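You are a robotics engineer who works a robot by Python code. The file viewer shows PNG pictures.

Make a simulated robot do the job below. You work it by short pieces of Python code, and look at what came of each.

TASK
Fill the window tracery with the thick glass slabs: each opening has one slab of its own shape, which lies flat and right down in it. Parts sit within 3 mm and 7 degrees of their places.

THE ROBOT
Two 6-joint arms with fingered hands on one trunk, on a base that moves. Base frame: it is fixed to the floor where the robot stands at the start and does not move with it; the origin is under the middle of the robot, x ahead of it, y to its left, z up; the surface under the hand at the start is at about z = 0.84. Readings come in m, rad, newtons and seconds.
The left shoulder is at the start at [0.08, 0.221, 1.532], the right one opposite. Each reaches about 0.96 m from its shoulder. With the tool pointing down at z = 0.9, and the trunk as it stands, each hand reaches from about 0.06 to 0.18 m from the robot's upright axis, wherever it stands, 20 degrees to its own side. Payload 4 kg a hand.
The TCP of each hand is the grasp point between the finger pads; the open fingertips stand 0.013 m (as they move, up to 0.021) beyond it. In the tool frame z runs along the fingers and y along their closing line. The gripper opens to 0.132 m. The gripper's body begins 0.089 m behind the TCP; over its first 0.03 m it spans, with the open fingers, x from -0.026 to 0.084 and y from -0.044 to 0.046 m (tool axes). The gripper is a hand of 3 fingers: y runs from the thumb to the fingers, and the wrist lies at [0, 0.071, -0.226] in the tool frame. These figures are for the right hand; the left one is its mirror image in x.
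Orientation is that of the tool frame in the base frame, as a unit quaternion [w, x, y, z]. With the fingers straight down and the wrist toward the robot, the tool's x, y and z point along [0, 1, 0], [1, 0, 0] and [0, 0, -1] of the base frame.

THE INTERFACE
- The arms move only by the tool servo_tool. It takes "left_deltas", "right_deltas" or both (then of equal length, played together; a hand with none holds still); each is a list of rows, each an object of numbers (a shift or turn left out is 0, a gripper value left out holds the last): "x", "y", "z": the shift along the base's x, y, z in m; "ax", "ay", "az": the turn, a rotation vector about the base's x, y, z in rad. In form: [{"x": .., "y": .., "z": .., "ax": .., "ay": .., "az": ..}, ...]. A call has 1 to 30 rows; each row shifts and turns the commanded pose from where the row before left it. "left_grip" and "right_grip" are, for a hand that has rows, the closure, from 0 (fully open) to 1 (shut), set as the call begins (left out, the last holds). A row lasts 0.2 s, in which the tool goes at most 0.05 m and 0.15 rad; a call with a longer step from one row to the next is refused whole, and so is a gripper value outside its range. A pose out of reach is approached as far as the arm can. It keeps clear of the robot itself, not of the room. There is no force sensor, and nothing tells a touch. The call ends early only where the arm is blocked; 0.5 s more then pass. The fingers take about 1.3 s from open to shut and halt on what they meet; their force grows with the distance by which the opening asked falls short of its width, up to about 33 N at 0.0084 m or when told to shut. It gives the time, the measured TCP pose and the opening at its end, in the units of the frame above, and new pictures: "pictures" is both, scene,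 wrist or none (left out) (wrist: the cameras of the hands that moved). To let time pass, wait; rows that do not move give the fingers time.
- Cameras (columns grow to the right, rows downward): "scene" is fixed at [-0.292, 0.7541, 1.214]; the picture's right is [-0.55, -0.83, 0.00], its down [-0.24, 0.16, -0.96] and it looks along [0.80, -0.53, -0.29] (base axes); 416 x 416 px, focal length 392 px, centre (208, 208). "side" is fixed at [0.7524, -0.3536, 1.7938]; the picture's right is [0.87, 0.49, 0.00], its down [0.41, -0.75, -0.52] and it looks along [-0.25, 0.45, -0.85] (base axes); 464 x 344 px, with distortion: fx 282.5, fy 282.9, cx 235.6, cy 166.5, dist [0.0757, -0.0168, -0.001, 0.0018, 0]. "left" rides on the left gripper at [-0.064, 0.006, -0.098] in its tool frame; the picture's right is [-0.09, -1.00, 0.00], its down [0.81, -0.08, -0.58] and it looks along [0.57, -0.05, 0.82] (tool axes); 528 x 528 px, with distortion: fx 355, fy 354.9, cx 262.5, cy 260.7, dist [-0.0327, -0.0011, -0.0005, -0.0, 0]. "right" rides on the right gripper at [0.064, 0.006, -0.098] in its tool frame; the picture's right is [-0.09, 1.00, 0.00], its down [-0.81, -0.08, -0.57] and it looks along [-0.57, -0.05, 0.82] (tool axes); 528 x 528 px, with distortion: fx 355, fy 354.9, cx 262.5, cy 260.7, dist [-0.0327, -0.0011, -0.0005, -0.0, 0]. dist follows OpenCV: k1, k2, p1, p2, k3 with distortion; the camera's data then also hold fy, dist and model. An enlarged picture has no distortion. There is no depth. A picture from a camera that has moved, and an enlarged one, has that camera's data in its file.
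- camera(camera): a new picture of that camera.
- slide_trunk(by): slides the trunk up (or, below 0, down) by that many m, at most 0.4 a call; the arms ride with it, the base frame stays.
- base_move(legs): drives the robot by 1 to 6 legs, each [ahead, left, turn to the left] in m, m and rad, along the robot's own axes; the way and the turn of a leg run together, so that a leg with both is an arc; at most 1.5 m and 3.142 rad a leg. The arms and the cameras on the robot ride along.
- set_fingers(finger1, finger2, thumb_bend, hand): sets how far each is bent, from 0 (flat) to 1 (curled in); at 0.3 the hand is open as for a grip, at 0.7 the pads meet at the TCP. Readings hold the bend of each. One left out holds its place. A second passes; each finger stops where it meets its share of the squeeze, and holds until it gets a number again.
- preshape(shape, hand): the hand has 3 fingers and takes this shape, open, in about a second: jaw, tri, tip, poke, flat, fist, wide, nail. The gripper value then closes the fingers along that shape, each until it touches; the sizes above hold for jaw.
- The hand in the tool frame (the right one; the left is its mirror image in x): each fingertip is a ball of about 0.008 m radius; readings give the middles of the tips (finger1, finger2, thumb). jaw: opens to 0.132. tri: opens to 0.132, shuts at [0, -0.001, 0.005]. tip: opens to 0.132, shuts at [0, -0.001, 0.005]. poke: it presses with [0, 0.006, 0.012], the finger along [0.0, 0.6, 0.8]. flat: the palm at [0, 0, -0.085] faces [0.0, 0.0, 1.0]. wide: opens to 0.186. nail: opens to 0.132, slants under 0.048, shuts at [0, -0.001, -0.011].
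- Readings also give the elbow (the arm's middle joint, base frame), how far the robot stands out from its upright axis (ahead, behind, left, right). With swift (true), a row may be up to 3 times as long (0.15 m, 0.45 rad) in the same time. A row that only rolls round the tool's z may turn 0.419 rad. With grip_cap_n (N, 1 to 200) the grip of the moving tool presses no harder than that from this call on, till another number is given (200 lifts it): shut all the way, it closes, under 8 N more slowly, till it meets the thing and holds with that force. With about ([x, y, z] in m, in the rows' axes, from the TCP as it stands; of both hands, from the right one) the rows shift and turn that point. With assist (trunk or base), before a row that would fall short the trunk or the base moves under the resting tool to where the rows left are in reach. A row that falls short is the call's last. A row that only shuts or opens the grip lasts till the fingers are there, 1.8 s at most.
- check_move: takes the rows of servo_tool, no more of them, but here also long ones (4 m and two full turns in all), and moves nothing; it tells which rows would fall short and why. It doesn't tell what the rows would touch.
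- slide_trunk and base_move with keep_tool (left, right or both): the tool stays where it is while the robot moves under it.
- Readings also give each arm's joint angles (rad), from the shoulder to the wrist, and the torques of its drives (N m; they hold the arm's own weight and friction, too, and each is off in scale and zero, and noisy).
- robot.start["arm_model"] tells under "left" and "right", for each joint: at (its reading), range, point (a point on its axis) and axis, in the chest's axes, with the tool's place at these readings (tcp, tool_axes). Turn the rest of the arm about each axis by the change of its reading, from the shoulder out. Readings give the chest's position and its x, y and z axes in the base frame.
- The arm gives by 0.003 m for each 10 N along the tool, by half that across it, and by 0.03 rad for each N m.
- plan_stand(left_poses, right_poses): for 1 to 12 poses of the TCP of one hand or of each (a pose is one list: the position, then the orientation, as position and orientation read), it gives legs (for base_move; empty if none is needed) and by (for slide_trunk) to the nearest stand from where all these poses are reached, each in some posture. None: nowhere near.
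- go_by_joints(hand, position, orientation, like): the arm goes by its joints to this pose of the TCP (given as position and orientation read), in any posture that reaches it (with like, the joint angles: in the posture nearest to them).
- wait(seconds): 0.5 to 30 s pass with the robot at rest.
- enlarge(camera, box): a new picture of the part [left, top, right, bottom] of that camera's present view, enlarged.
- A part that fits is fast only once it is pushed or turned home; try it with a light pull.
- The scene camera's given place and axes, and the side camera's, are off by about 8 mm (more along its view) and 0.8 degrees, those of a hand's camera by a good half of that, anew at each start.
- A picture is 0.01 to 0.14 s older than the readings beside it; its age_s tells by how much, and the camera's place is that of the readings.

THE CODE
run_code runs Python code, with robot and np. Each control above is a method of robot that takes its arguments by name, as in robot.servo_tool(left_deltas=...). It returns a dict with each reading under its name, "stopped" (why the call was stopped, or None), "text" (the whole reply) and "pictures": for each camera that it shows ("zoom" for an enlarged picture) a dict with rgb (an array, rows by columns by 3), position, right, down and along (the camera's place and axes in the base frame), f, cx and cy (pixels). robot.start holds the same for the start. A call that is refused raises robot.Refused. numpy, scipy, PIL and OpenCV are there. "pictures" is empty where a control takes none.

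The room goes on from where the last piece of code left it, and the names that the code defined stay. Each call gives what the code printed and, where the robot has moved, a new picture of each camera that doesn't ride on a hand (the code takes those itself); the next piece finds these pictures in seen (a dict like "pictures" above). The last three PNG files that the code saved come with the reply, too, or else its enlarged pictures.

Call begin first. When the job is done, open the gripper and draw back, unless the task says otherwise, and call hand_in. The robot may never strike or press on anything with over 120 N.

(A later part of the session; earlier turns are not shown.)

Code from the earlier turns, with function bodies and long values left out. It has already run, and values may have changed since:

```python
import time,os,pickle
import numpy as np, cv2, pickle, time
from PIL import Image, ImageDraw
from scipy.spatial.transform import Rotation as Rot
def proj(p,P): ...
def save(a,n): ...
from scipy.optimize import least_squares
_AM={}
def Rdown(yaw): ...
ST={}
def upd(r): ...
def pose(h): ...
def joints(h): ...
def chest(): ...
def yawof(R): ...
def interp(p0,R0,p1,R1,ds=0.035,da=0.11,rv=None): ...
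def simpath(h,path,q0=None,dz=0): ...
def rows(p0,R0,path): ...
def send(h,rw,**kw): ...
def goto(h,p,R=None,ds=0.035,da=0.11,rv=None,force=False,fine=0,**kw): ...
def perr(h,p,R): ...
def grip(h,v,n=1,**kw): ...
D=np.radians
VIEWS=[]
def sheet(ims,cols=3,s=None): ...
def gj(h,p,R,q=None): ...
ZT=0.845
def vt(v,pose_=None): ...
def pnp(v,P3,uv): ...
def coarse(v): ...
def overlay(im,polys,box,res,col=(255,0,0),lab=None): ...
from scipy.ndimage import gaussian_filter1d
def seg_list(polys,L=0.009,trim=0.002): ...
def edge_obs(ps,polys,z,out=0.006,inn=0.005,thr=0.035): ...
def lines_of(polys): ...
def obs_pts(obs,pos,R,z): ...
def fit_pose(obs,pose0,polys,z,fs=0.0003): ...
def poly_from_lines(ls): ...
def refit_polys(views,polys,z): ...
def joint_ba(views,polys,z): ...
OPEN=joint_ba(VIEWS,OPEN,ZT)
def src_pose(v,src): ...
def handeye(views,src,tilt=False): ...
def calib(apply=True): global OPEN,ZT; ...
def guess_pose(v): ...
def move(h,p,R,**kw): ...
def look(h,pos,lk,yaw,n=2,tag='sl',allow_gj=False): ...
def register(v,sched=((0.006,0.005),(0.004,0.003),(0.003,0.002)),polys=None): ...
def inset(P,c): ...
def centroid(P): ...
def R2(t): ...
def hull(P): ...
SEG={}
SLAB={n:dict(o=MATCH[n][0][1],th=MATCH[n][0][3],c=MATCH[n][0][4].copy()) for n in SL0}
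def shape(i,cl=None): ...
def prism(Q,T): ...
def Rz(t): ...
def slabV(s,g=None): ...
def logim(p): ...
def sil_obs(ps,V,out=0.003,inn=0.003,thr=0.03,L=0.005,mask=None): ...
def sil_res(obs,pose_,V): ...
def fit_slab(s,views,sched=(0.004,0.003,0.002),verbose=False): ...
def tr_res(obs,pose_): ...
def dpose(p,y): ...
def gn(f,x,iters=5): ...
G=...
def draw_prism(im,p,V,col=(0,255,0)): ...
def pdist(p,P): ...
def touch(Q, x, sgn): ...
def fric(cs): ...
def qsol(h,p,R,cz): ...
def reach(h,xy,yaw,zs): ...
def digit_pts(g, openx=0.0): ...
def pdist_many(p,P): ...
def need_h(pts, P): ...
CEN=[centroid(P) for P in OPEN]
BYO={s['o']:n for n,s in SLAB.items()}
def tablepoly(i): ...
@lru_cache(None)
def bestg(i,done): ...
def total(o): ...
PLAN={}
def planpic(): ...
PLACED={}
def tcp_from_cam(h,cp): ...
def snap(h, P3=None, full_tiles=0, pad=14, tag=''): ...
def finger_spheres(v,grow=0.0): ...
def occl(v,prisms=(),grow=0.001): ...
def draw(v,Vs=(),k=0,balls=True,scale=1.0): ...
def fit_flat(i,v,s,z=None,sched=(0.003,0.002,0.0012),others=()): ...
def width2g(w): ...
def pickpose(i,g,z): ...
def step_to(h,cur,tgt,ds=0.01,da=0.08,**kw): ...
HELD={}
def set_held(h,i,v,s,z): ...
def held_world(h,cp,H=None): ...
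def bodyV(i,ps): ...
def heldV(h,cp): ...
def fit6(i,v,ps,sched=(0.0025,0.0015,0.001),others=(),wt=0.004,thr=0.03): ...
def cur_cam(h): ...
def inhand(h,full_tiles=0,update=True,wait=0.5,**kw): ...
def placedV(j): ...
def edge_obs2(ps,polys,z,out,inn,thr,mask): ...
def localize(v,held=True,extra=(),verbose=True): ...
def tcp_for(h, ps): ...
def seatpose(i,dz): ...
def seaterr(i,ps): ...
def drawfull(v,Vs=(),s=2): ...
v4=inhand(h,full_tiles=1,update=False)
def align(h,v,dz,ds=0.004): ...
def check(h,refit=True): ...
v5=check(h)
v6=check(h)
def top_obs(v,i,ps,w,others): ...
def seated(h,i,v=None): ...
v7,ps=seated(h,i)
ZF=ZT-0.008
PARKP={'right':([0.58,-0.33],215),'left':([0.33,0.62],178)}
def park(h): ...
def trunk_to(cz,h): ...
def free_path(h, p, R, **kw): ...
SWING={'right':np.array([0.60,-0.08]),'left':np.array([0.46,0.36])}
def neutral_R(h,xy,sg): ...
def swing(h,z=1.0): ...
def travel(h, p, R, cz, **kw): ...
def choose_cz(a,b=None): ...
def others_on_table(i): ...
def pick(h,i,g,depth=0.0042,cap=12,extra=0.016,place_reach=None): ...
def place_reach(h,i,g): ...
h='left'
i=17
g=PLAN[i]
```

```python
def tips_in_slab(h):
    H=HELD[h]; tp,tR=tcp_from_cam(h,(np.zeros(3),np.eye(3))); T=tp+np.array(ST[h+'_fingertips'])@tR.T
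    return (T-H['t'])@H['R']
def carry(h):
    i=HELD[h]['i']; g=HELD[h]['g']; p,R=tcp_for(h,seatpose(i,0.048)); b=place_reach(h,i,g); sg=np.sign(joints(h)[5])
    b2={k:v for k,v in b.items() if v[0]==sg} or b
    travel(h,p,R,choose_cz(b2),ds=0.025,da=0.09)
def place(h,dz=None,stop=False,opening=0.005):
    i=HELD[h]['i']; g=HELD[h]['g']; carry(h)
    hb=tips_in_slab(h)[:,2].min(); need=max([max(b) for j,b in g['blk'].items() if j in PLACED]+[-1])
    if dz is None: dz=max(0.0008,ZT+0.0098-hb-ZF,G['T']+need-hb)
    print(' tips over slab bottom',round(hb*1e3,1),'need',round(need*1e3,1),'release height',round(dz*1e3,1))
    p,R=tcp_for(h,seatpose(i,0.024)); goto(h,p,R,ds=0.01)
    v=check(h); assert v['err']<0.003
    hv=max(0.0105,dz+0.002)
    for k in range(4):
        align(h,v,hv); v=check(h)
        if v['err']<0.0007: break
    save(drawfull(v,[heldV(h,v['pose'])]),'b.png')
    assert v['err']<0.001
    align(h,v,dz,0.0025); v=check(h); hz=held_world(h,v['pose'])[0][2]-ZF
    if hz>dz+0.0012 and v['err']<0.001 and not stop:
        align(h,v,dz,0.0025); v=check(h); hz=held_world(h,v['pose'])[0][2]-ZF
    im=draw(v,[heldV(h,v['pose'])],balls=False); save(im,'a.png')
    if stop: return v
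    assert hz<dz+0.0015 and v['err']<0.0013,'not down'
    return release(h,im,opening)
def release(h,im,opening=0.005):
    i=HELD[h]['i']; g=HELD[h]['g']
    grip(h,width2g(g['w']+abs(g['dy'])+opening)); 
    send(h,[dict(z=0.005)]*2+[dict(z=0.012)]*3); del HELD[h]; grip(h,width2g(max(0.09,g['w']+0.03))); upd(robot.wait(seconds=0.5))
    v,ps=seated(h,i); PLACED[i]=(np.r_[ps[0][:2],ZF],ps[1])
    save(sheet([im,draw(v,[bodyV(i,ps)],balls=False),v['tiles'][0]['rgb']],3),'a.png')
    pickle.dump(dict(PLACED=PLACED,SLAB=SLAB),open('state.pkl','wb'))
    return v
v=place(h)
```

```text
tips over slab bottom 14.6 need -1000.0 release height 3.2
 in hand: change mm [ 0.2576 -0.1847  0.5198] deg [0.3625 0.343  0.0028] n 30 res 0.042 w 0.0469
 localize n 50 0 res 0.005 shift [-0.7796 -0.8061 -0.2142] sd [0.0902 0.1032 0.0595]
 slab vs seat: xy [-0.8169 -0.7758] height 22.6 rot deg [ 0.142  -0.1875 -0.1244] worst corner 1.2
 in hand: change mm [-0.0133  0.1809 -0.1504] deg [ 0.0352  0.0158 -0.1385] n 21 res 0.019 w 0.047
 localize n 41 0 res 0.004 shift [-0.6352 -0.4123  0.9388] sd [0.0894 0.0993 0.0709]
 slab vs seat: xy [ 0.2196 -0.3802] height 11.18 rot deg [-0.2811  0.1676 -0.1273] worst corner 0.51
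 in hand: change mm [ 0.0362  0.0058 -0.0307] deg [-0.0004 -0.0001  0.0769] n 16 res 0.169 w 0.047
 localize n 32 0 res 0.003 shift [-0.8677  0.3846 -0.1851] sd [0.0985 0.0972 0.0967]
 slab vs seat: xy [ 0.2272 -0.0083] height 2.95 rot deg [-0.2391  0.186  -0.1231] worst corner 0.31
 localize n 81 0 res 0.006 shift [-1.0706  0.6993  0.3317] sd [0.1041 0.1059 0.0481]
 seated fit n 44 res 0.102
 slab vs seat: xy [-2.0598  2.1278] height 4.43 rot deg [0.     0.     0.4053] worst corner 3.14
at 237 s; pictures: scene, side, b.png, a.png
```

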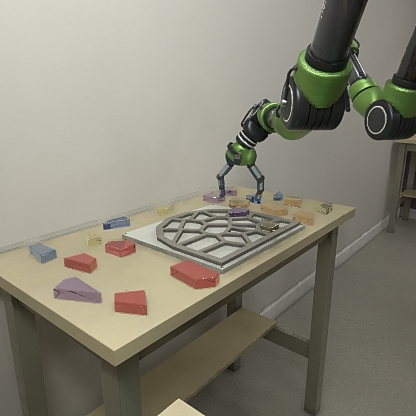

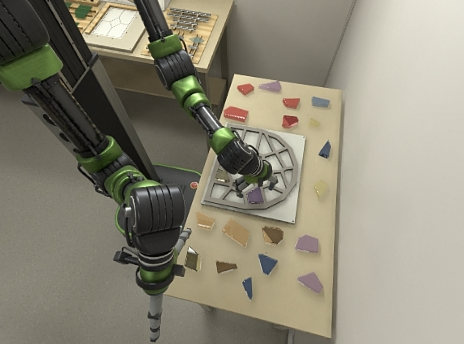

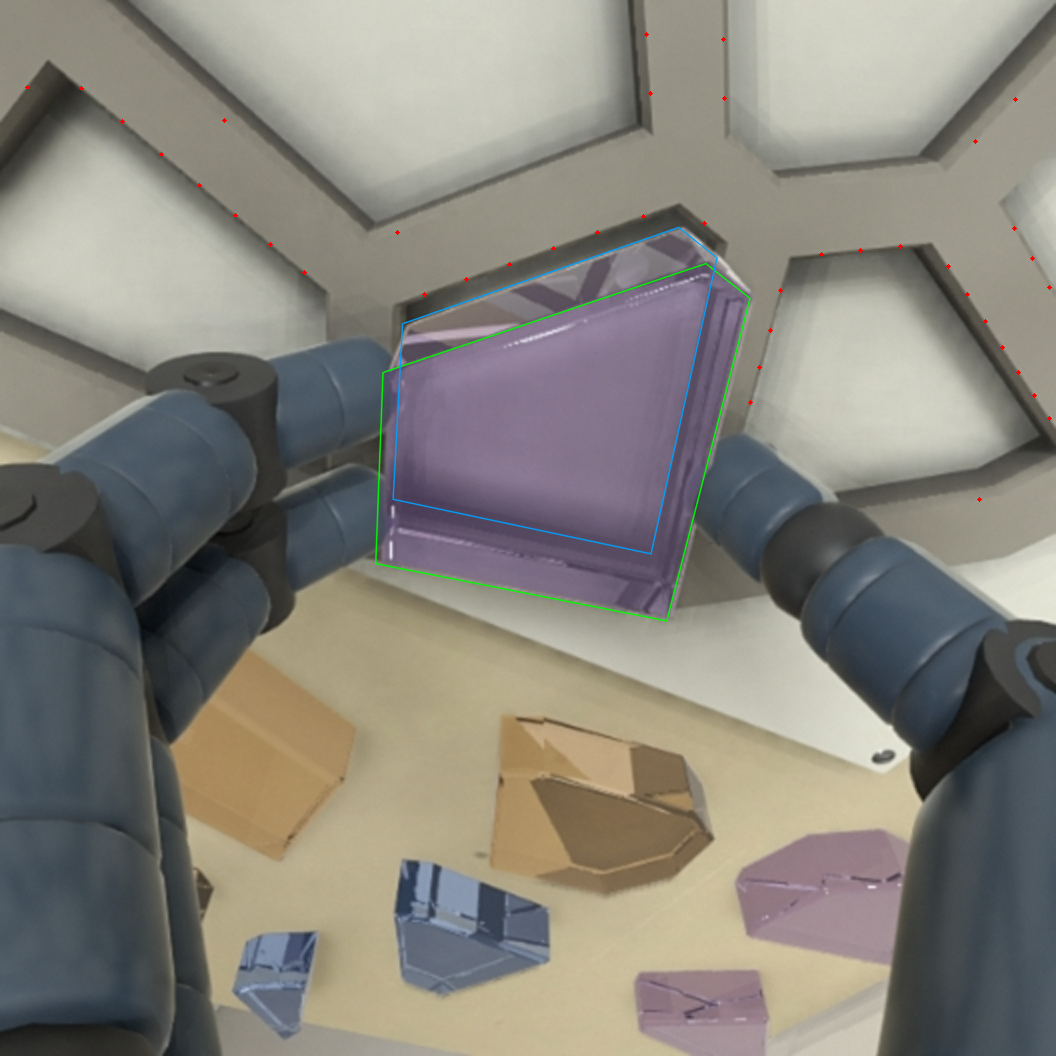

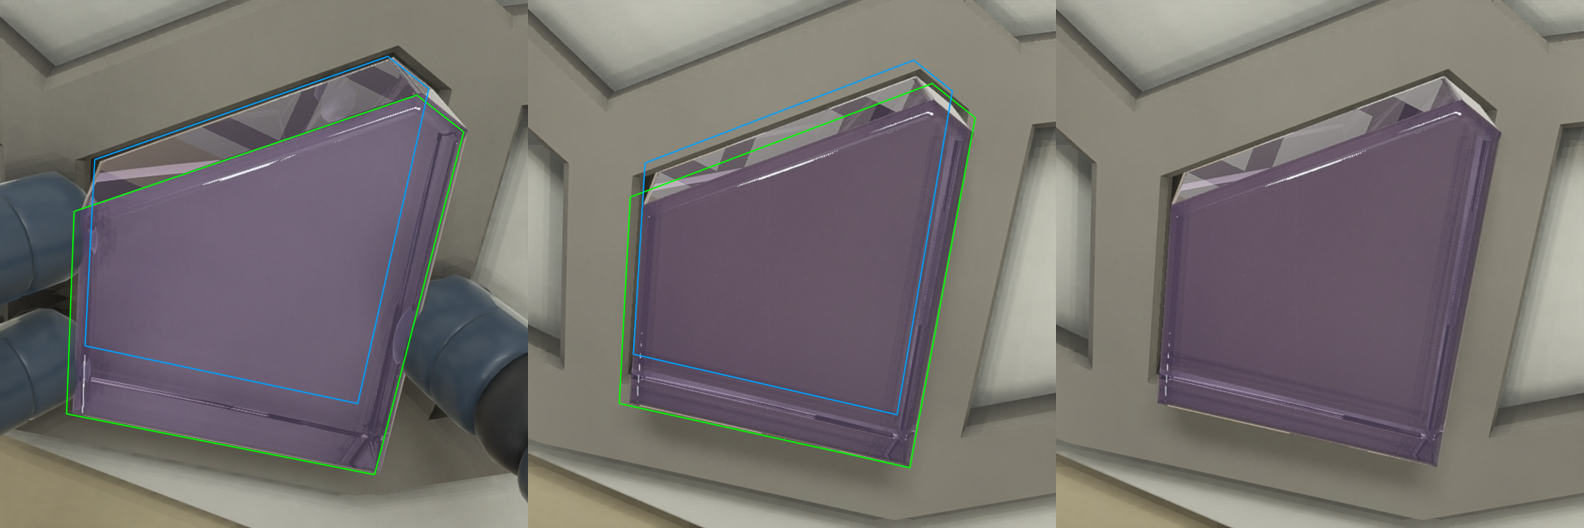

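```python
from scipy.optimize import minimize
def profiles(v,V,w=0.003,mask=None,top_only=False,L=0.003):
    ps=vt(v); pos,Rc=v['pose']; n=len(V)//2; Q=(V-pos)@Rc; xy=Q[:,:2]/Q[:,2:]
    hi=cv2.convexHull((xy*1000).astype(np.float32),returnPoints=False)[:,0]; sil={frozenset((int(a),int(b))) for a,b in zip(hi,np.roll(hi,-1))}
    E=[(n+j,n+(j+1)%n) for j in range(n)]
    if not top_only: E+=[tuple(e) for e in sil if min(e)<n]
    ds=0.0001; S=np.arange(-w,w+ds/2,ds); Ls={}; out=[]; cen=V[n:].mean(0)
    for a,b in E:
        A,B=V[a],V[b]; l=np.linalg.norm(B-A); t=(B-A)/l; nn=np.cross(A-pos,B-pos); nn/=np.linalg.norm(nn)
        if nn@(cen-A)<0: a,b=b,a; A,B=B,A; t=-t; nn=-nn
        vis=np.linalg.norm(np.cross(t,(A+B)/2-pos))/np.linalg.norm((A+B)/2-pos); trim=0.001/max(vis,0.05)
        if (l-2*trim)*vis<0.002: continue
        k=max(1,int(round((l-2*trim)*vis/L))); ll=(l-2*trim)/k; issil=frozenset((a,b)) in sil
        for s in range(k):
            u_=(trim+ll*(s+.5))/l; c=A+(B-A)*u_
            if mask is not None and mask(c,0.0005): continue
            P=c+S[:,None,None]*nn+np.linspace(-ll/2,ll/2,11)[None,:,None]*t; cor=P[[0,0,-1,-1],[0,-1,0,-1]]
            for kk,p in enumerate(ps):
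                H,W=p['rgb'].shape[:2]; u=proj(p,cor)
                if (u<1).any() or (u[:,0]>W-2).any() or (u[:,1]>H-2).any(): continue
                if kk not in Ls: Ls[kk]=np.log(p['rgb'].astype(np.float32)+10)
                uv=proj(p,P).astype(np.float32); pr=cv2.remap(Ls[kk],uv[...,0],uv[...,1],cv2.INTER_CUBIC).mean(1)
                d=gaussian_filter1d(pr,1.5,axis=0,order=1,mode='nearest')*10 # per mm
                lum=d.mean(1); ch=np.linalg.norm(d-lum[:,None],axis=1)
                e=np.sqrt(ch*3+np.abs(lum)*0.5+0.02)
                out.append((a,b,u_,c,nn,e*(1 if issil else 0.5))); break
    return S,out
def efit(i,v,ps,dof,w=0.003,others=(),top_only=False,sig=None,starts=40):
    V0=prism(shape(i),G['T']); S,pr=profiles(v,V0@ps[1].T+ps[0],w,occl(v,others,grow=-0.0005),top_only)
    C=np.array([p[3] for p in pr]); N=np.array([p[4] for p in pr]); E=np.array([p[5] for p in pr])
    sc=np.r_[1,1,1,[1/0.03]*3]*1e-3
    J=(np.c_[N,np.cross(C-ps[0],N)]*sc)[:,dof]; sig=np.array(sig if sig is not None else [1.0]*len(dof)); ar=np.arange(len(E))
    def en(X,Es):
        s=np.clip((X@J.T-S[0])/0.0001,0,len(S)-1.001); k=s.astype(int); f=s-k
        return (Es[ar,k]*(1-f)+Es[ar,k+1]*f).sum(-1)-0.25*((X/sig)**2).sum(-1)
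    rg=np.random.default_rng(0); X=rg.normal(size=(4000,len(dof)))*sig*0.7; X[0]=0; E2=gaussian_filter1d(E,2.0,axis=1)
    for stp,Es in((0.4,E2),(0.25,E2),(0.15,E),(0.1,E),(0.06,E),(0.04,E),(0.02,E)):
        X=X[np.argsort(-en(X,Es))[:starts]]; X=np.vstack([X,(X[:,None]+rg.normal(size=(starts,50,len(dof)))*stp).reshape(-1,len(dof))])
    e=en(X,E); x=np.zeros(6); x[dof]=X[e.argmax()]
    return dpose(ps,x*sc),e.max()/len(E),float(en(np.zeros((1,len(dof))),E)[0]/len(E)),len(E)
def seated(h,i,v=None):
    ps=seatpose(i,0)
    if v is None:
        v=snap(h,bodyV(i,ps),1,pad=25); localize(v,held=False,extra=[bodyV(i,ps)])
    oth=[placedV(j) for j in PLACED if j!=i and np.linalg.norm(placedV(j)[:,:2].mean(0)-v['pose'][0][:2])<0] 
    p3,e3,e0,n=efit(i,v,ps,[0,1,5],top_only=True,sig=[0.8,0.8,0.7]); p6,e6,_,_=efit(i,v,p3,[0,1,2,3,4,5],top_only=True,sig=[1,1,1.5,1,1,0.7])
    print(' seated: energy flat',round(e3,3),'free',round(e6,3),'n',n); seaterr(i,p3); seaterr(i,p6)
    return v,p3
_,ps=seated('left',17,v); PLACED[17]=ps; a=draw(v,[bodyV(17,ps)],balls=False)
_,ps=seated('left',14,v7); PLACED[14]=ps
save(sheet([a,draw(v7,[bodyV(14,ps)],balls=False)],2),'a.png')
def inhand(h,full_tiles=0,update=True,wait=0.5,sig=(0.6,0.6,0.6,0.4,0.4,0.4),**kw):
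    if wait: upd(robot.wait(seconds=wait))
    v=snap(h,heldV(h,cur_cam(h)),full_tiles,pad=25); i=HELD[h]['i']; p0=held_world(h,v['pose'])
    ps,e,e0,n=efit(i,v,p0,[0,1,2,3,4,5],sig=sig)
    tp,tR=tcp_from_cam(h,v['pose'])
    print(' in hand: change mm',np.round(tR.T@(ps[0]-p0[0])*1e3,2),'deg',np.round(np.degrees(tR.T@Rot.from_matrix(ps[1]@p0[1].T).as_rotvec()),2),'n',n,'energy',round(e0,2),'->',round(e,2),'w',ST[h+'_width'])
    if update and e>e0*1.06: HELD[h].update(t=v['pose'][1].T@(ps[0]-v['pose'][0]),R=v['pose'][1].T@ps[1])
    return v
def check(h,update=True):
    v=inhand(h,full_tiles=1,update=update); localize(v); v['err']=seaterr(HELD[h]['i'],held_world(h,v['pose'])); return v
```

```text
seated: energy flat 0.768 free 0.943 n 62
 slab vs seat: xy [-0.1426  1.1146] height 0.0 rot deg [0.     0.     0.0079] worst corner 1.13
 slab vs seat: xy [0.6818 0.6891] height -1.49 rot deg [0.264  0.1588 0.0722] worst corner 1.01
 seated: energy flat 0.686 free 0.856 n 53
 slab vs seat: xy [-1.0008 -0.3934] height 0.0 rot deg [ 0.      0.     -0.6265] worst corner 1.36
 slab vs seat: xy [-0.1255 -0.0321] height -1.68 rot deg [ 0.0271  0.0951 -0.8064] worst corner 0.6
at 237 s; pictures: a.png
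```

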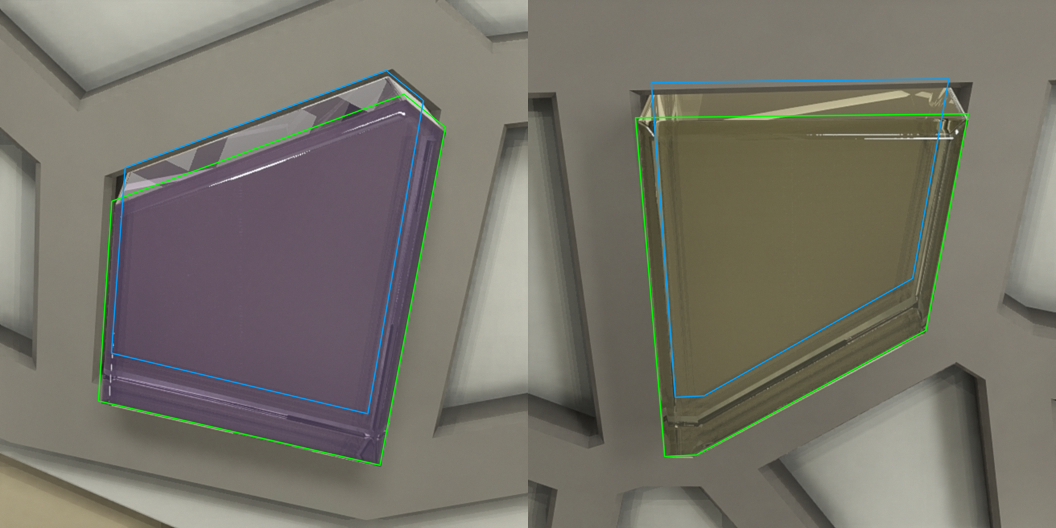

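```python
dat=[]
for vv in VIEWS:
    if vv['tag']!='tr': continue
    ps=vt(vv); pos=vv['pose'][0]; L=[np.log(p['rgb'].astype(np.float32).mean(2)+8) for p in ps]; S=np.arange(0,0.016,0.0001)
    for i_,j,c,t,n,ll in seg_list(OPEN,L=0.01,trim=0.018):
        tn=(pos[:2]-c)@n/(pos[2]-ZT)
        if tn<0.25 or tn>1.2 or np.linalg.norm(pos[:2]-c)>0.2: continue
        P=c+S[:,None,None]*n+np.linspace(-ll/2,ll/2,9)[None,:,None]*t; P=np.concatenate([P,np.full(P.shape[:2]+(1,),ZT)],-1)
        for k,p in enumerate(ps):
            uv=proj(p,P).astype(np.float32)
            if uv.min()<1 or uv.max()>526: continue
            gq=gaussian_filter1d(cv2.remap(L[k],uv[...,0],uv[...,1],cv2.INTER_CUBIC).mean(1),2,order=1); m=gq.argmax(); dat.append((tn,S[m])); break
dat=np.array(dat); x=least_squares(lambda x:x[0]+x[1]*dat[:,0]-dat[:,1],[0.001,0.009],loss='cauchy',f_scale=0.0001); print(len(dat),x.x*1e3,np.median(np.abs(x.fun))*1e3)
# slab size with the colour-edge fit on the table views
G0=dict(G); res_=[]
for cl in (0.0020,0.00215,0.0023,0.00245,0.0026):
    G['cl']=cl; row=[]
    for n in ['reS','puD','reD','blM','puR','blG']:
        s=SLAB[n]; vv=SEG[n][0]; S,pr=profiles(vv,slabV(s),0.001,None,True)
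        E=np.array([p[5] for p in pr]); row.append(E[:,10].mean())
    print(cl,np.round(row,2))
G.update(G0)
```

```text
790 [1.1094 8.4811] 0.036202192447988474
0.002 [1.02 0.84 0.85 0.77 0.72 0.64]
0.00215 [1.17 1.04 0.99 0.94 0.79 0.72]
0.0023 [1.17 1.17 1.04 1.07 0.77 0.72]
0.00245 [1.   1.17 0.96 1.12 0.72 0.66]
0.0026 [0.76 1.02 0.81 1.04 0.65 0.57]
at 237 s; pictures: none, as the robot has not moved
```

```python
ZF=ZT-0.0085; G['cl']=0.00225
_,ps=seated('left',17,v); PLACED[17]=ps
_,ps=seated('left',14,v7); PLACED[14]=ps
def fit_flat(i,v,s,z=None,sched=None,others=()):
    z=G['zt'] if z is None else z; ps=(np.r_[s['c'],z],Rz(s['th']))
    ps,e,e0,n=efit(i,v,ps,[0,1,2,5],w=0.004,sig=[1.3,1.3,1.0,0.8])
    ps,e,e0,n=efit(i,v,ps,[0,1,2,5],w=0.002,sig=[0.5,0.5,0.5,0.4])
    return dict(o=i,c=ps[0][:2],th=s['th']+Rot.from_matrix(ps[1]@Rz(s['th']).T).as_rotvec()[2]),ps[0][2],np.full(n,e*1e-3)
park('left'); print(pose('left')[0],joints('left'))
h='right'; i=10; g=PLAN[i]; print(g['rr'][h])
v=pick(h,i,g,place_reach=place_reach(h,i,g))
```

```text
seated: energy flat 0.911 free 0.951 n 62
 slab vs seat: xy [0.43   0.9132] height 0.0 rot deg [0.     0.     0.0057] worst corner 1.16
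 slab vs seat: xy [0.5194 0.8783] height -0.41 rot deg [0.3917 0.0718 0.091 ] worst corner 1.18
 seated: energy flat 0.836 free 0.87 n 53
 slab vs seat: xy [-0.5623 -0.1939] height 0.0 rot deg [ 0.      0.     -0.8013] worst corner 1.05
 slab vs seat: xy [-0.4238 -0.0603] height -0.42 rot deg [ 0.1279  0.1413 -0.8258] worst corner 0.87
[0.3281 0.6207 1.1465] [ 0.489  0.269  2.101 -0.618 -1.885 -2.464]
({1.32: (1, np.float64(0.22042679317899916)), 1.38: (1, np.float64(0.3285536522718213)), 1.44: (1, np.float64(0.4606406604410256)), 1.5: (1, np.float64(0.6153217300097844)), 1.56: (1, np.float64(0.7937587045565047))}, {1.32: (1, np.float64(0.16821137581083345)), 1.38: (1, np.float64(0.2142785911014906)), 1.44: (1, np.float64(0.2615608330319521)), 1.5: (1, np.float64(0.313331234915033)), 1.56: (1, np.float64(0.37493544101580767))})
 hover: slab off [-0.29   -0.5342] 0.09 z 0.8404 n 83 res 0.979 open 0.066
 at grasp: err [ 0.1943 -1.3177  0.3538] z 0.8406 n 81
 at grasp: err [ 0.0333 -0.2592  0.1362] z 0.8412 n 81
 closed: w 0.043 exp 0.0475 shift [-0.0253 -0.159 ] turn 0.46 tips below top [5.3317 4.9317 4.1317]
 in hand: change mm [-0.2  -0.12  0.25] deg [ 0.64 -0.92  0.12] n 68 energy 0.72 -> 0.78 w 0.043
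at 264 s; pictures: scene, side, a.png
```

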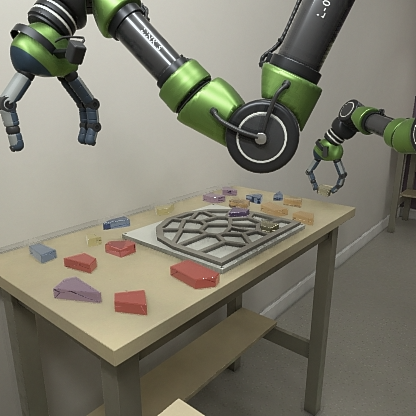

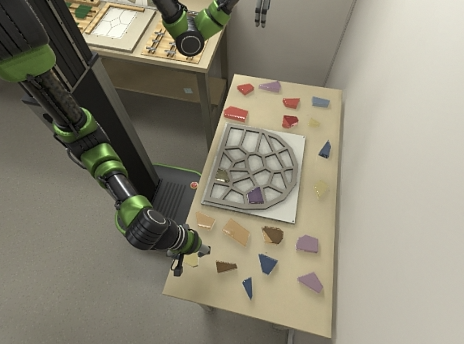

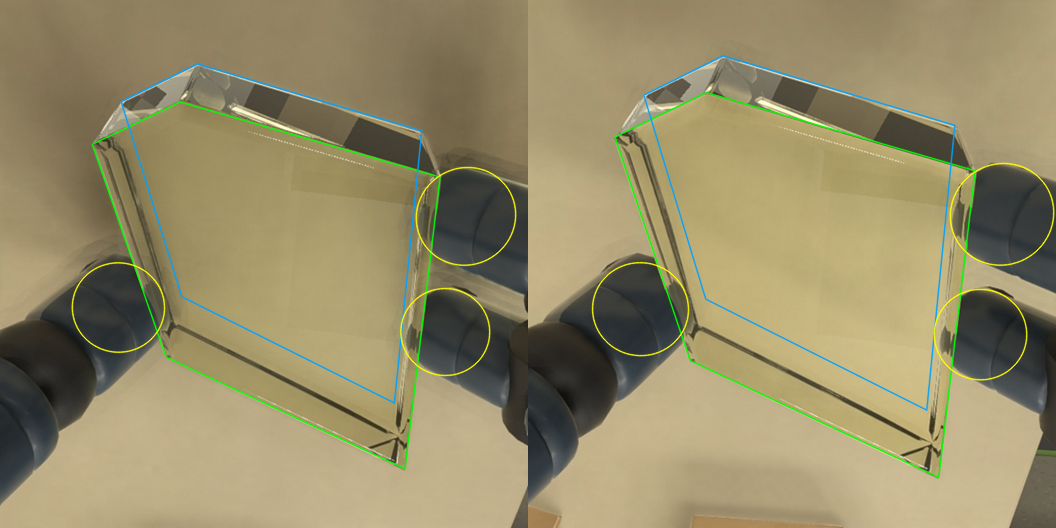

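```python
def release(h,im,opening=0.005):
    i=HELD[h]['i']; g=HELD[h]['g']
    grip(h,width2g(g['w']+abs(g['dy'])+opening)); 
    send(h,[dict(z=0.005)]*2+[dict(z=0.012)]*3); del HELD[h]; grip(h,width2g(max(0.09,g['w']+0.03))); upd(robot.wait(seconds=0.5))
    v,ps=seated(h,i); PLACED[i]=ps
    save(sheet([im,draw(v,[bodyV(i,ps)],balls=False),v['tiles'][0]['rgb']],3),'a.png')
    pickle.dump(dict(PLACED=PLACED,SLAB=SLAB),open('state.pkl','wb'))
    return v
v=place(h)
```

```text
tips over slab bottom 15.5 need -1000.0 release height 2.8
 in hand: change mm [-0.25 -0.01  0.21] deg [-0.39  0.17 -0.09] n 68 energy 0.67 -> 0.78 w 0.0428
 localize n 82 0 res 0.009 shift [ 0.0878  0.3181 -0.3811] sd [0.0762 0.0845 0.0505]
 slab vs seat: xy [0.6685 0.4637] height 24.08 rot deg [-0.3908  0.0735  0.2313] worst corner 0.99
 in hand: change mm [ 0.52 -0.12 -0.42] deg [ 0.23 -0.03  0.17] n 68 energy 0.72 -> 0.84 w 0.0428
 localize n 77 0 res 0.007 shift [-0.4231 -0.6836 -0.3556] sd [0.0749 0.0828 0.0489]
 slab vs seat: xy [0.2196 1.1715] height 10.73 rot deg [ 0.2159 -0.1896  0.0534] worst corner 1.33
 in hand: change mm [0. 0. 0.] deg [0. 0. 0.] n 69 energy 0.87 -> 0.87 w 0.0428
 localize n 77 0 res 0.016 shift [0.2316 0.107  0.1651] sd [0.0741 0.0815 0.0513]
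 slab vs seat: xy [0.3434 0.091 ] height 10.58 rot deg [ 0.4062  0.3326 -0.4615] worst corner 0.73
 in hand: change mm [0. 0. 0.] deg [0. 0. 0.] n 69 energy 0.86 -> 0.86 w 0.0428
 localize n 76 0 res 0.007 shift [ 0.5533 -0.0368  0.7132] sd [0.0752 0.0834 0.0506]
 slab vs seat: xy [ 0.0793 -0.2202] height 10.37 rot deg [-0.0418 -0.1715  0.1765] worst corner 0.47
 in hand: change mm [ 0.01  0.02 -0.05] deg [ 0.04 -0.18 -0.09] n 69 energy 0.86 -> 0.87 w 0.0432
 localize n 71 0 res 0.019 shift [-0.6367 -0.1329  0.429 ] sd [0.0698 0.0754 0.0517]
 slab vs seat: xy [0.0569 0.0238] height 2.75 rot deg [-0.0469 -0.167   0.1879] worst corner 0.32
 localize n 128 0 res 0.006 shift [0.1906 0.4766 0.4906] sd [0.0793 0.0771 0.0488]
 seated: energy flat 0.803 free 0.827 n 64
 slab vs seat: xy [0.1347 0.0117] height 0.0 rot deg [0.     0.     0.7352] worst corner 0.71
 slab vs seat: xy [-0.3596 -0.057 ] height -0.81 rot deg [-0.2236  0.6618  0.6731] worst corner 0.72
at 279 s; pictures: scene, side, b.png, a.png
```

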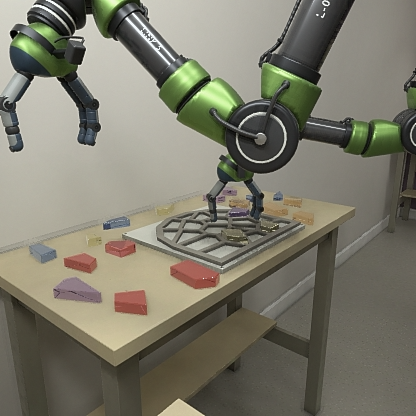

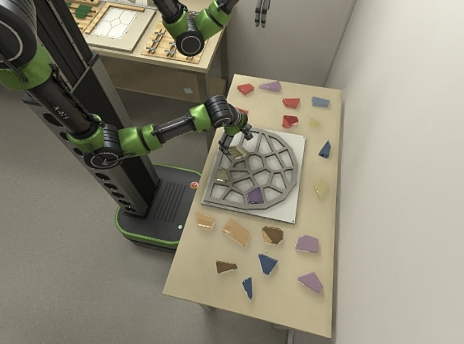

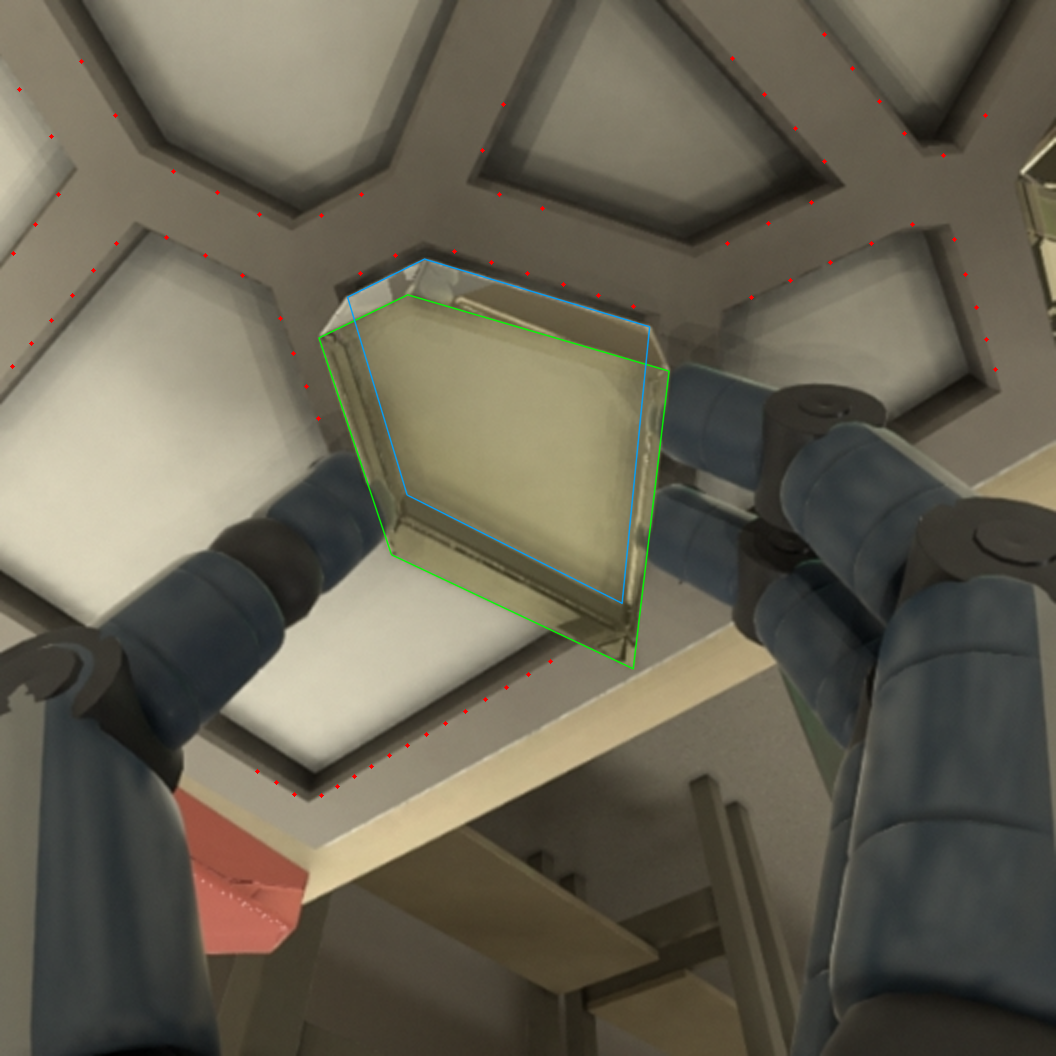

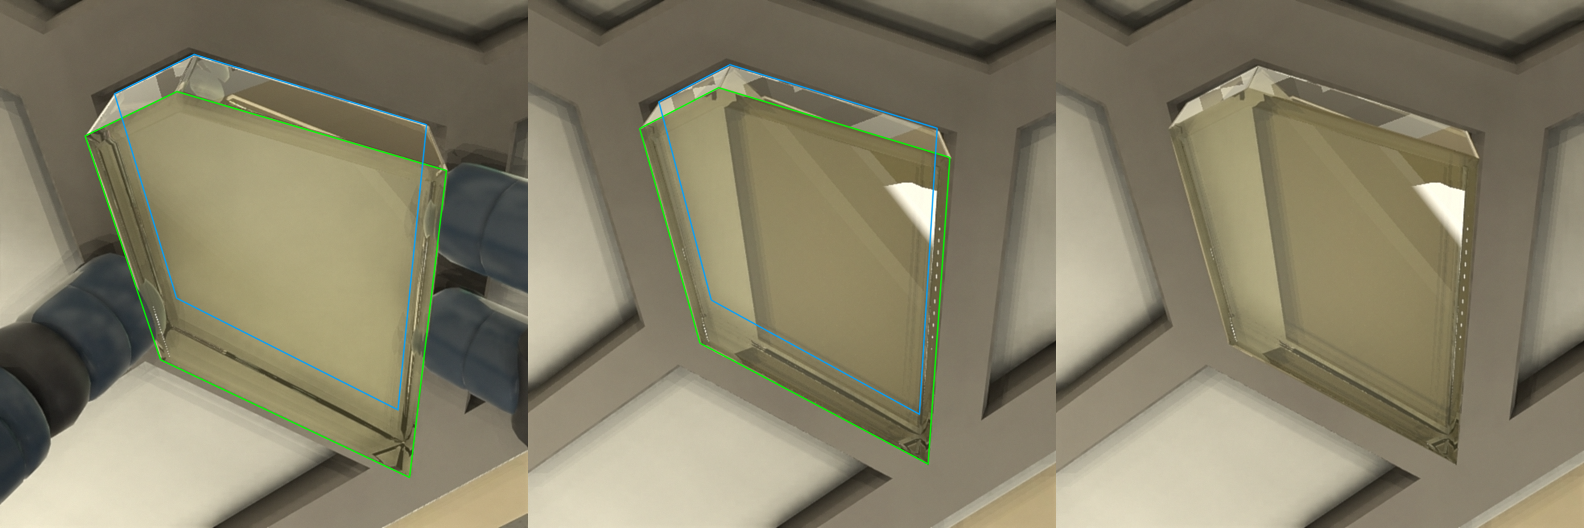

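```python
def do(h,i,g=None,**kw):
    g=g or PLAN[i]
    late=[j for j in g['blk'] if j in PLACED]; print('slab',i,BYO[i],'neighbours in the way',late)
    pick(h,i,g,place_reach=place_reach(h,i,g),**kw); os.replace('a.png','p.png')
    v=place(h); a=np.array(Image.open('a.png').convert('RGB')); p=np.array(Image.open('p.png').convert('RGB'))
    os.remove('b.png'); os.remove('p.png'); save(sheet([p[:,528:],a[:,:528],a[:,528:1056],a[:,1056:]],4,380),'a.png'); return v
v=do('right',13)
```

```text
slab 13 brT neighbours in the way []
 hover: slab off [ 0.4846 -1.1436] -0.0 z 0.8412 n 65 res 0.995 open 0.0489
 at grasp: err [-0.364  -0.4371  0.5552] z 0.8407 n 64
 closed: w 0.0244 exp 0.0281 shift [-0.7272  0.7638] turn 1.22 tips below top [5.2723 5.6723 2.8723]
 in hand: change mm [-0.08 -0.03  0.1 ] deg [ 0.24 -0.55 -0.13] n 49 energy 0.82 -> 0.85 w 0.0239
 tips over slab bottom 15.1 need -1000.0 release height 3.2
 in hand: change mm [ 0.19 -0.8   0.12] deg [-0.26 -0.29 -0.1 ] n 51 energy 0.45 -> 0.89 w 0.0242
 localize n 209 0 res 0.005 shift [0.2508 0.2892 0.2134] sd [0.0287 0.0343 0.0424]
 slab vs seat: xy [0.2044 1.1691] height 24.32 rot deg [ 0.072  -0.0458  0.2961] worst corner 1.34
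 in hand: change mm [-0.12  0.18  0.23] deg [-0.11 -0.09 -0.07] n 51 energy 0.82 -> 0.89 w 0.0242
 localize n 200 0 res 0.008 shift [-0.1268  0.4345  0.6484] sd [0.0279 0.0329 0.0408]
 slab vs seat: xy [-0.7362  0.3664] height 10.11 rot deg [ 0.1443 -0.0129 -0.1422] worst corner 0.98
 in hand: change mm [ 0.   -0.01  0.01] deg [0.02 0.   0.  ] n 51 energy 0.9 -> 0.9 w 0.0242
 localize n 202 0 res 0.007 shift [0.6579 0.6918 0.0186] sd [0.0273 0.0323 0.0412]
 slab vs seat: xy [0.2204 0.085 ] height 10.28 rot deg [ 0.145  -0.0195 -0.1404] worst corner 0.39
 in hand: change mm [0.1  0.32 0.11] deg [ 0.2  -0.53  0.02] n 51 energy 0.78 -> 0.8 w 0.0242
 localize n 197 0 res 0.007 shift [-0.6275 -0.2736  0.3215] sd [0.03   0.0322 0.0407]
 slab vs seat: xy [-0.0586 -0.0975] height 3.28 rot deg [ 0.155  -0.0242 -0.1336] worst corner 0.28
 localize n 328 0 res 0.007 shift [-0.1964 -0.4375  0.2741] sd [0.0262 0.0283 0.0324]
 seated: energy flat 0.947 free 0.994 n 52
 slab vs seat: xy [-1.3093 -0.4211] height 0.0 rot deg [ 0.      0.     -0.2736] worst corner 1.52
 slab vs seat: xy [-0.9363 -0.1668] height -0.88 rot deg [ 0.4727  0.0945 -0.1944] worst corner 1.09
at 314 s; pictures: scene, side, a.png
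```

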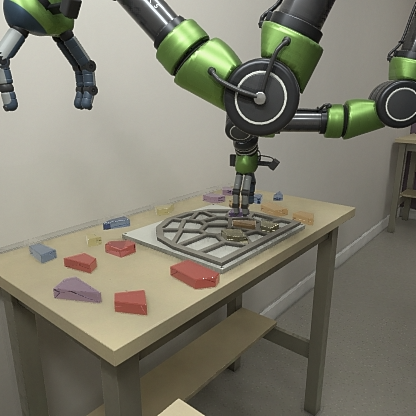

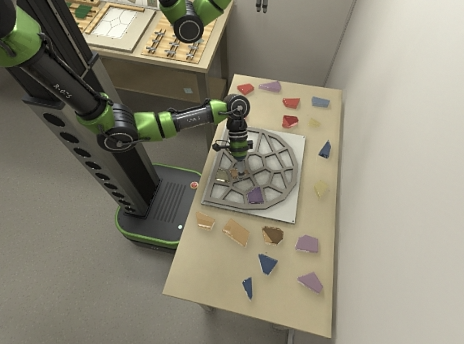

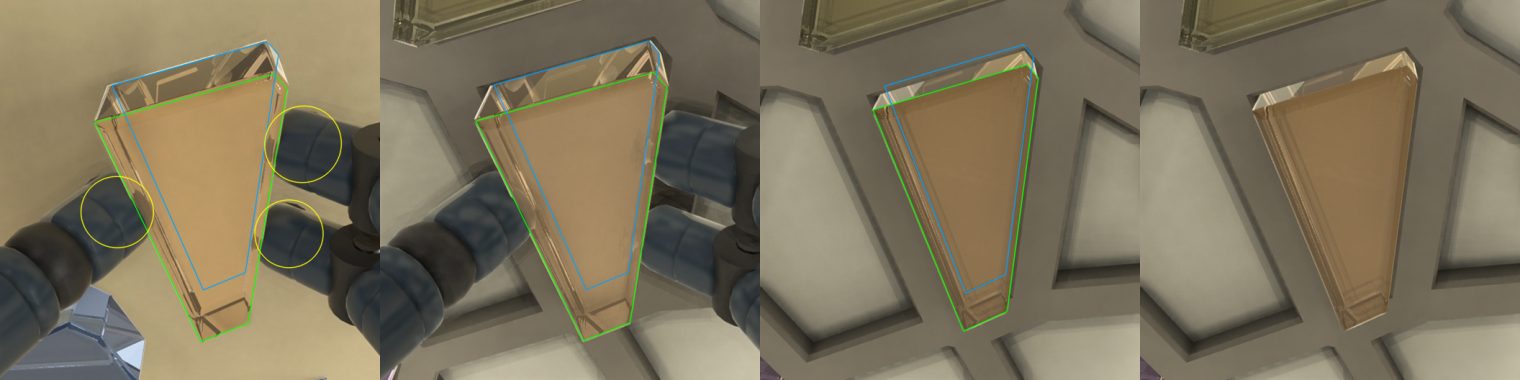

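```python
h='right'; i=6; g=PLAN[i]; print(g['rr'][h],[j for j in g['blk']])
v=pick(h,i,g,place_reach=place_reach(h,i,g))
```

```text
({1.32: (1, np.float64(0.33451173375647336)), 1.38: (1, np.float64(0.39069169373754864)), 1.44: (1, np.float64(0.4517619187980353)), 1.5: (1, np.float64(0.5222620521925077)), 1.56: (1, np.float64(0.6116529965706423))}, {1.32: (-1, np.float64(0.3337302104988882)), 1.38: (-1, np.float64(0.38521548111974946)), 1.44: (-1, np.float64(0.44514053474400983)), 1.5: (-1, np.float64(0.5210439759038752))}) [5, 7]
 hover: slab off [1.8457 0.575 ] -0.04 z 0.8409 n 67 res 1.059 open 0.0449
 at grasp: err [-0.17   -0.0358 -0.1012] z 0.8392 n 67
 closed: w 0.0207 exp 0.0245 shift [-1.3153 -0.5315] turn -0.99 tips below top [4.4527 4.8527 3.2527]
 in hand: change mm [ 0.3  -0.32 -0.25] deg [ 1.07 -0.91 -0.03] n 48 energy 0.87 -> 0.94 w 0.0209
at 337 s; pictures: scene, side, a.png
```

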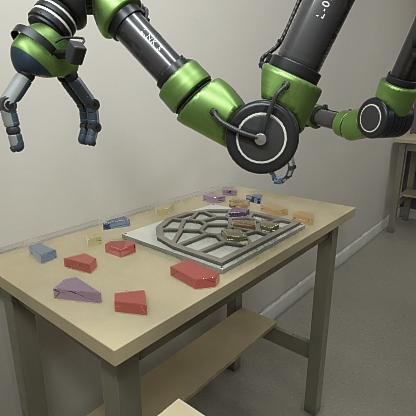

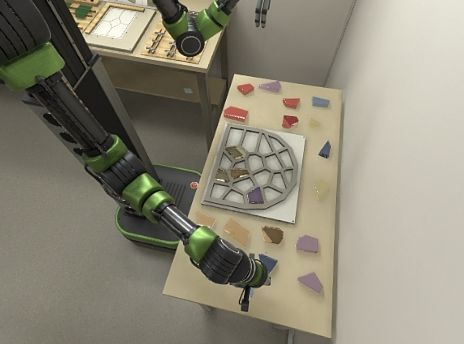

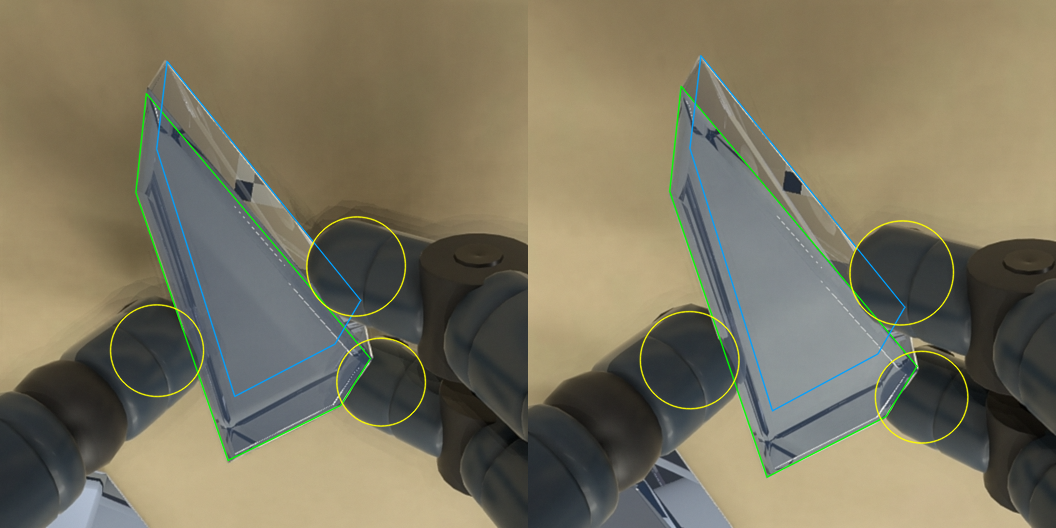

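```python
swing(h)
v=inhand(h,sig=(1,1,1,0.7,0.7,0.7)); print(ST['right_fingertips'],tips_in_slab(h)*1e3)
save(draw(v,[heldV(h,v['pose'])]),'a.png')
```

```text
Traceback (most recent call last):
  File "code44", line 1, in <module>
    swing(h)
    ~~~~~^^^
  File "code36", line 35, in swing
    gj(h,np.r_[xy,z],neutral_R(h,xy,-sg))
    ~~^^^^^^^^^^^^^^^^^^^^^^^^^^^^^^^^^^^
  File "code11", line 8, in gj
    return upd(robot.go_by_joints(hand=h,position=[float(v) for v in p],orientation=R2q(R),like=[float(v) for v in like]))
               ~~~~~~~~~~~~~~~~~~^^^^^^^^^^^^^^^^^^^^^^^^^^^^^^^^^^^^^^^^^^^^^^^^^^^^^^^^^^^^^^^^^^^^^^^^^^^^^^^^^^^^^^^^
Refused: it found no way there; nothing moved
at 339 s; pictures: scene, side
```

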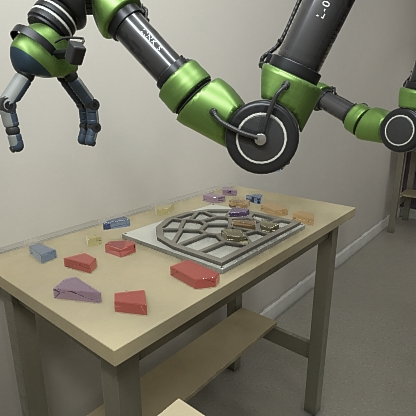

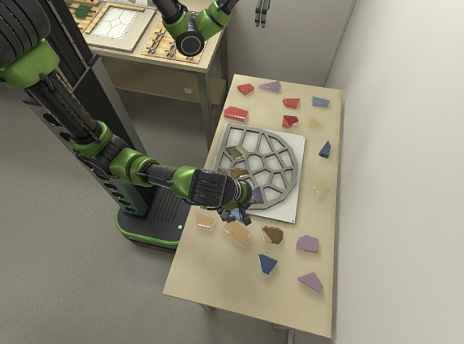

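```python
upd(robot.wait(seconds=0.5)); print(ST['chest position'],pose(h)[0],joints(h),ST['right_width'])
def turn_path(h,xy,z,sg,tilt,n=44):
    c,Rc=chest(); sh=Rc@_AM[h]['pt'][1]+c; az=np.arctan2(xy[1]-sh[1],xy[0]-sh[0])
    d=(-sg if h=='left' else sg); out=[]
    for a in np.linspace(-135*d,135*d,n+1):
        t=tilt*np.cos(D(a)*90/135)**2
        out.append((np.r_[xy,z],Rot.from_rotvec(D(t)*np.array([np.sin(az),-np.cos(az),0])).as_matrix()@Rdown(az+D(a))))
    return out
c,Rc=chest()
for cz in (1.5,1.56):
  for xy in ([0.56,-0.08],[0.60,-0.08],[0.64,-0.08],[0.68,-0.08]):
    for tilt in (0,10,20):
        P=turn_path('right',np.array(xy),0.94,1,tilt); q0=qsol('right',*P[0],cz)
        s=simpath('right',P,q0,dz=cz-c[2]) if q0 is not None else {}
        print(cz,xy,tilt,{k:v for k,v in s.items() if k!='q'})
```

```text
[0.0458, 0.0349, 1.5039] [ 0.601  -0.0801  1.0003] [ 0.244  0.023  1.943  0.538 -1.506  2.304] 0.0209
1.5 [0.56, -0.08] 0 {'ok': False, 'margin': -0.446, 'wj': (22, 4), 'elbow': 1.123, 'jump': 0.14}
1.5 [0.56, -0.08] 10 {'ok': False, 'margin': -0.326, 'wj': (22, 4), 'elbow': 1.123, 'jump': 0.12}
1.5 [0.56, -0.08] 20 {'ok': False, 'margin': -0.174, 'wj': (22, 4), 'elbow': 1.123, 'jump': 0.11}
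1.5 [0.6, -0.08] 0 {'ok': False, 'margin': -0.403, 'wj': (22, 4), 'elbow': 1.125, 'jump': 0.14}
1.5 [0.6, -0.08] 10 {'ok': False, 'margin': -0.297, 'wj': (22, 4), 'elbow': 1.125, 'jump': 0.12}
1.5 [0.6, -0.08] 20 {'ok': False, 'margin': -0.157, 'wj': (22, 4), 'elbow': 1.125, 'jump': 0.11}
1.5 [0.64, -0.08] 0 {'ok': False, 'margin': -0.345, 'wj': (22, 4), 'elbow': 1.13, 'jump': 0.13}
1.5 [0.64, -0.08] 10 {'ok': False, 'margin': -0.255, 'wj': (22, 4), 'elbow': 1.13, 'jump': 0.12}
1.5 [0.64, -0.08] 20 {'ok': False, 'margin': -0.129, 'wj': (22, 4), 'elbow': 1.13, 'jump': 0.11}
1.5 [0.68, -0.08] 0 {'ok': False, 'margin': -0.263, 'wj': (22, 4), 'elbow': 1.14, 'jump': 0.12}
1.5 [0.68, -0.08] 10 {'ok': False, 'margin': -0.198, 'wj': (22, 4), 'elbow': 1.14, 'jump': 0.12}
1.5 [0.68, -0.08] 20 {'ok': False, 'margin': -0.088, 'wj': (22, 4), 'elbow': 1.14, 'jump': 0.1}
1.56 [0.56, -0.08] 0 {'ok': False, 'margin': -0.27, 'wj': (22, 4), 'elbow': 1.183, 'jump': 0.12}
1.56 [0.56, -0.08] 10 {'ok': False, 'margin': -0.153, 'wj': (22, 4), 'elbow': 1.183, 'jump': 0.11}
1.56 [0.56, -0.08] 20 {'ok': True, 'margin': 0.0, 'wj': (22, 4), 'elbow': 1.183, 'jump': 0.1}
1.56 [0.6, -0.08] 0 {'ok': False, 'margin': -0.224, 'wj': (22, 4), 'elbow': 1.185, 'jump': 0.12}
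1.56 [0.6, -0.08] 10 {'ok': False, 'margin': -0.123, 'wj': (22, 4), 'elbow': 1.185, 'jump': 0.11}
1.56 [0.6, -0.08] 20 {'ok': True, 'margin': 0.016, 'wj': (22, 4), 'elbow': 1.185, 'jump': 0.11}
1.56 [0.64, -0.08] 0 {'ok': False, 'margin': -0.155, 'wj': (22, 4), 'elbow': 1.19, 'jump': 0.11}
1.56 [0.64, -0.08] 10 {'ok': False, 'margin': -0.078, 'wj': (22, 4), 'elbow': 1.19, 'jump': 0.11}
1.56 [0.64, -0.08] 20 {'ok': True, 'margin': 0.045, 'wj': (22, 4), 'elbow': 1.19, 'jump': 0.11}
1.56 [0.68, -0.08] 0 {'ok': False, 'margin': -0.043, 'wj': (22, 4), 'elbow': 1.201, 'jump': 0.11}
1.56 [0.68, -0.08] 10 {'ok': False, 'margin': -0.012, 'wj': (22, 4), 'elbow': 1.201, 'jump': 0.11}
1.56 [0.68, -0.08] 20 {'ok': True, 'margin': 0.089, 'wj': (22, 4), 'elbow': 1.201, 'jump': 0.11}
at 340 s; pictures: scene, side
```

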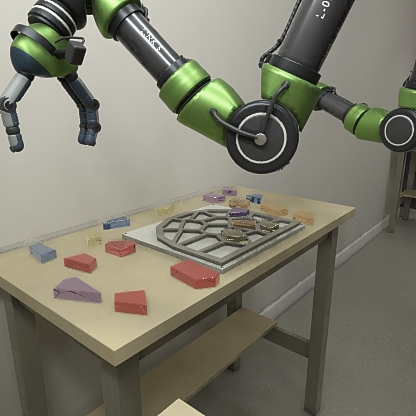

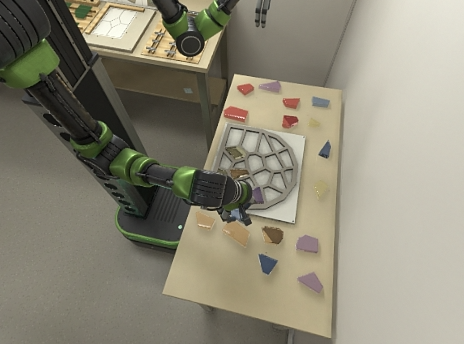

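```python
TURN={'right':np.array([0.68,-0.08]),'left':np.array([0.517,0.471])}
def swing(h):
    sg=np.sign(joints(h)[5]); P=turn_path(h,TURN[h],0.94,sg,24,n=48); p,R=pose(h)
    if p[2]<0.915: assert free_path(h,[p[0],p[1],0.92],R)
    if not free_path(h,*P[0],ds=0.03,da=0.1):
        xy=SWING[h]; assert free_path(h,np.r_[xy,0.94],neutral_R(h,xy,sg),ds=0.03,da=0.1); assert free_path(h,*P[0],ds=0.03,da=0.1)
    trunk_to(1.56,h)
    s=simpath(h,P); assert s['ok'] and s['margin']>0.04,s
    send(h,rows(*pose(h),P))
    assert np.sign(joints(h)[5])==-sg and np.abs(perr(h,*P[-1])).max()<0.03,(joints(h),perr(h,*P[-1]))
swing(h); print(joints(h),ST['chest position'])
v=inhand(h,sig=(1,1,1,0.7,0.7,0.7)); print(ST['right_fingertips'],tips_in_slab(h)*1e3)
save(draw(v,[heldV(h,v['pose'])]),'a.png')
```

```text
[ 0.031  0.199  1.398 -0.576 -1.178 -2.136] [0.0456, 0.034, 1.5568]
 in hand: change mm [ 0.41  0.03 -0.79] deg [0.4  0.02 0.55] n 46 energy 0.9 -> 1.02 w 0.021
[[0.0119, 0.0151, 0.0048], [-0.0126, 0.0177, 0.0053], [0.0004, -0.0202, 0.0026]] [[-17.2925  -8.1794  15.1712]
 [-24.2775  15.4369  14.3094]
 [ 15.3929   9.5273  16.32  ]]
at 354 s; pictures: scene, side, a.png
```

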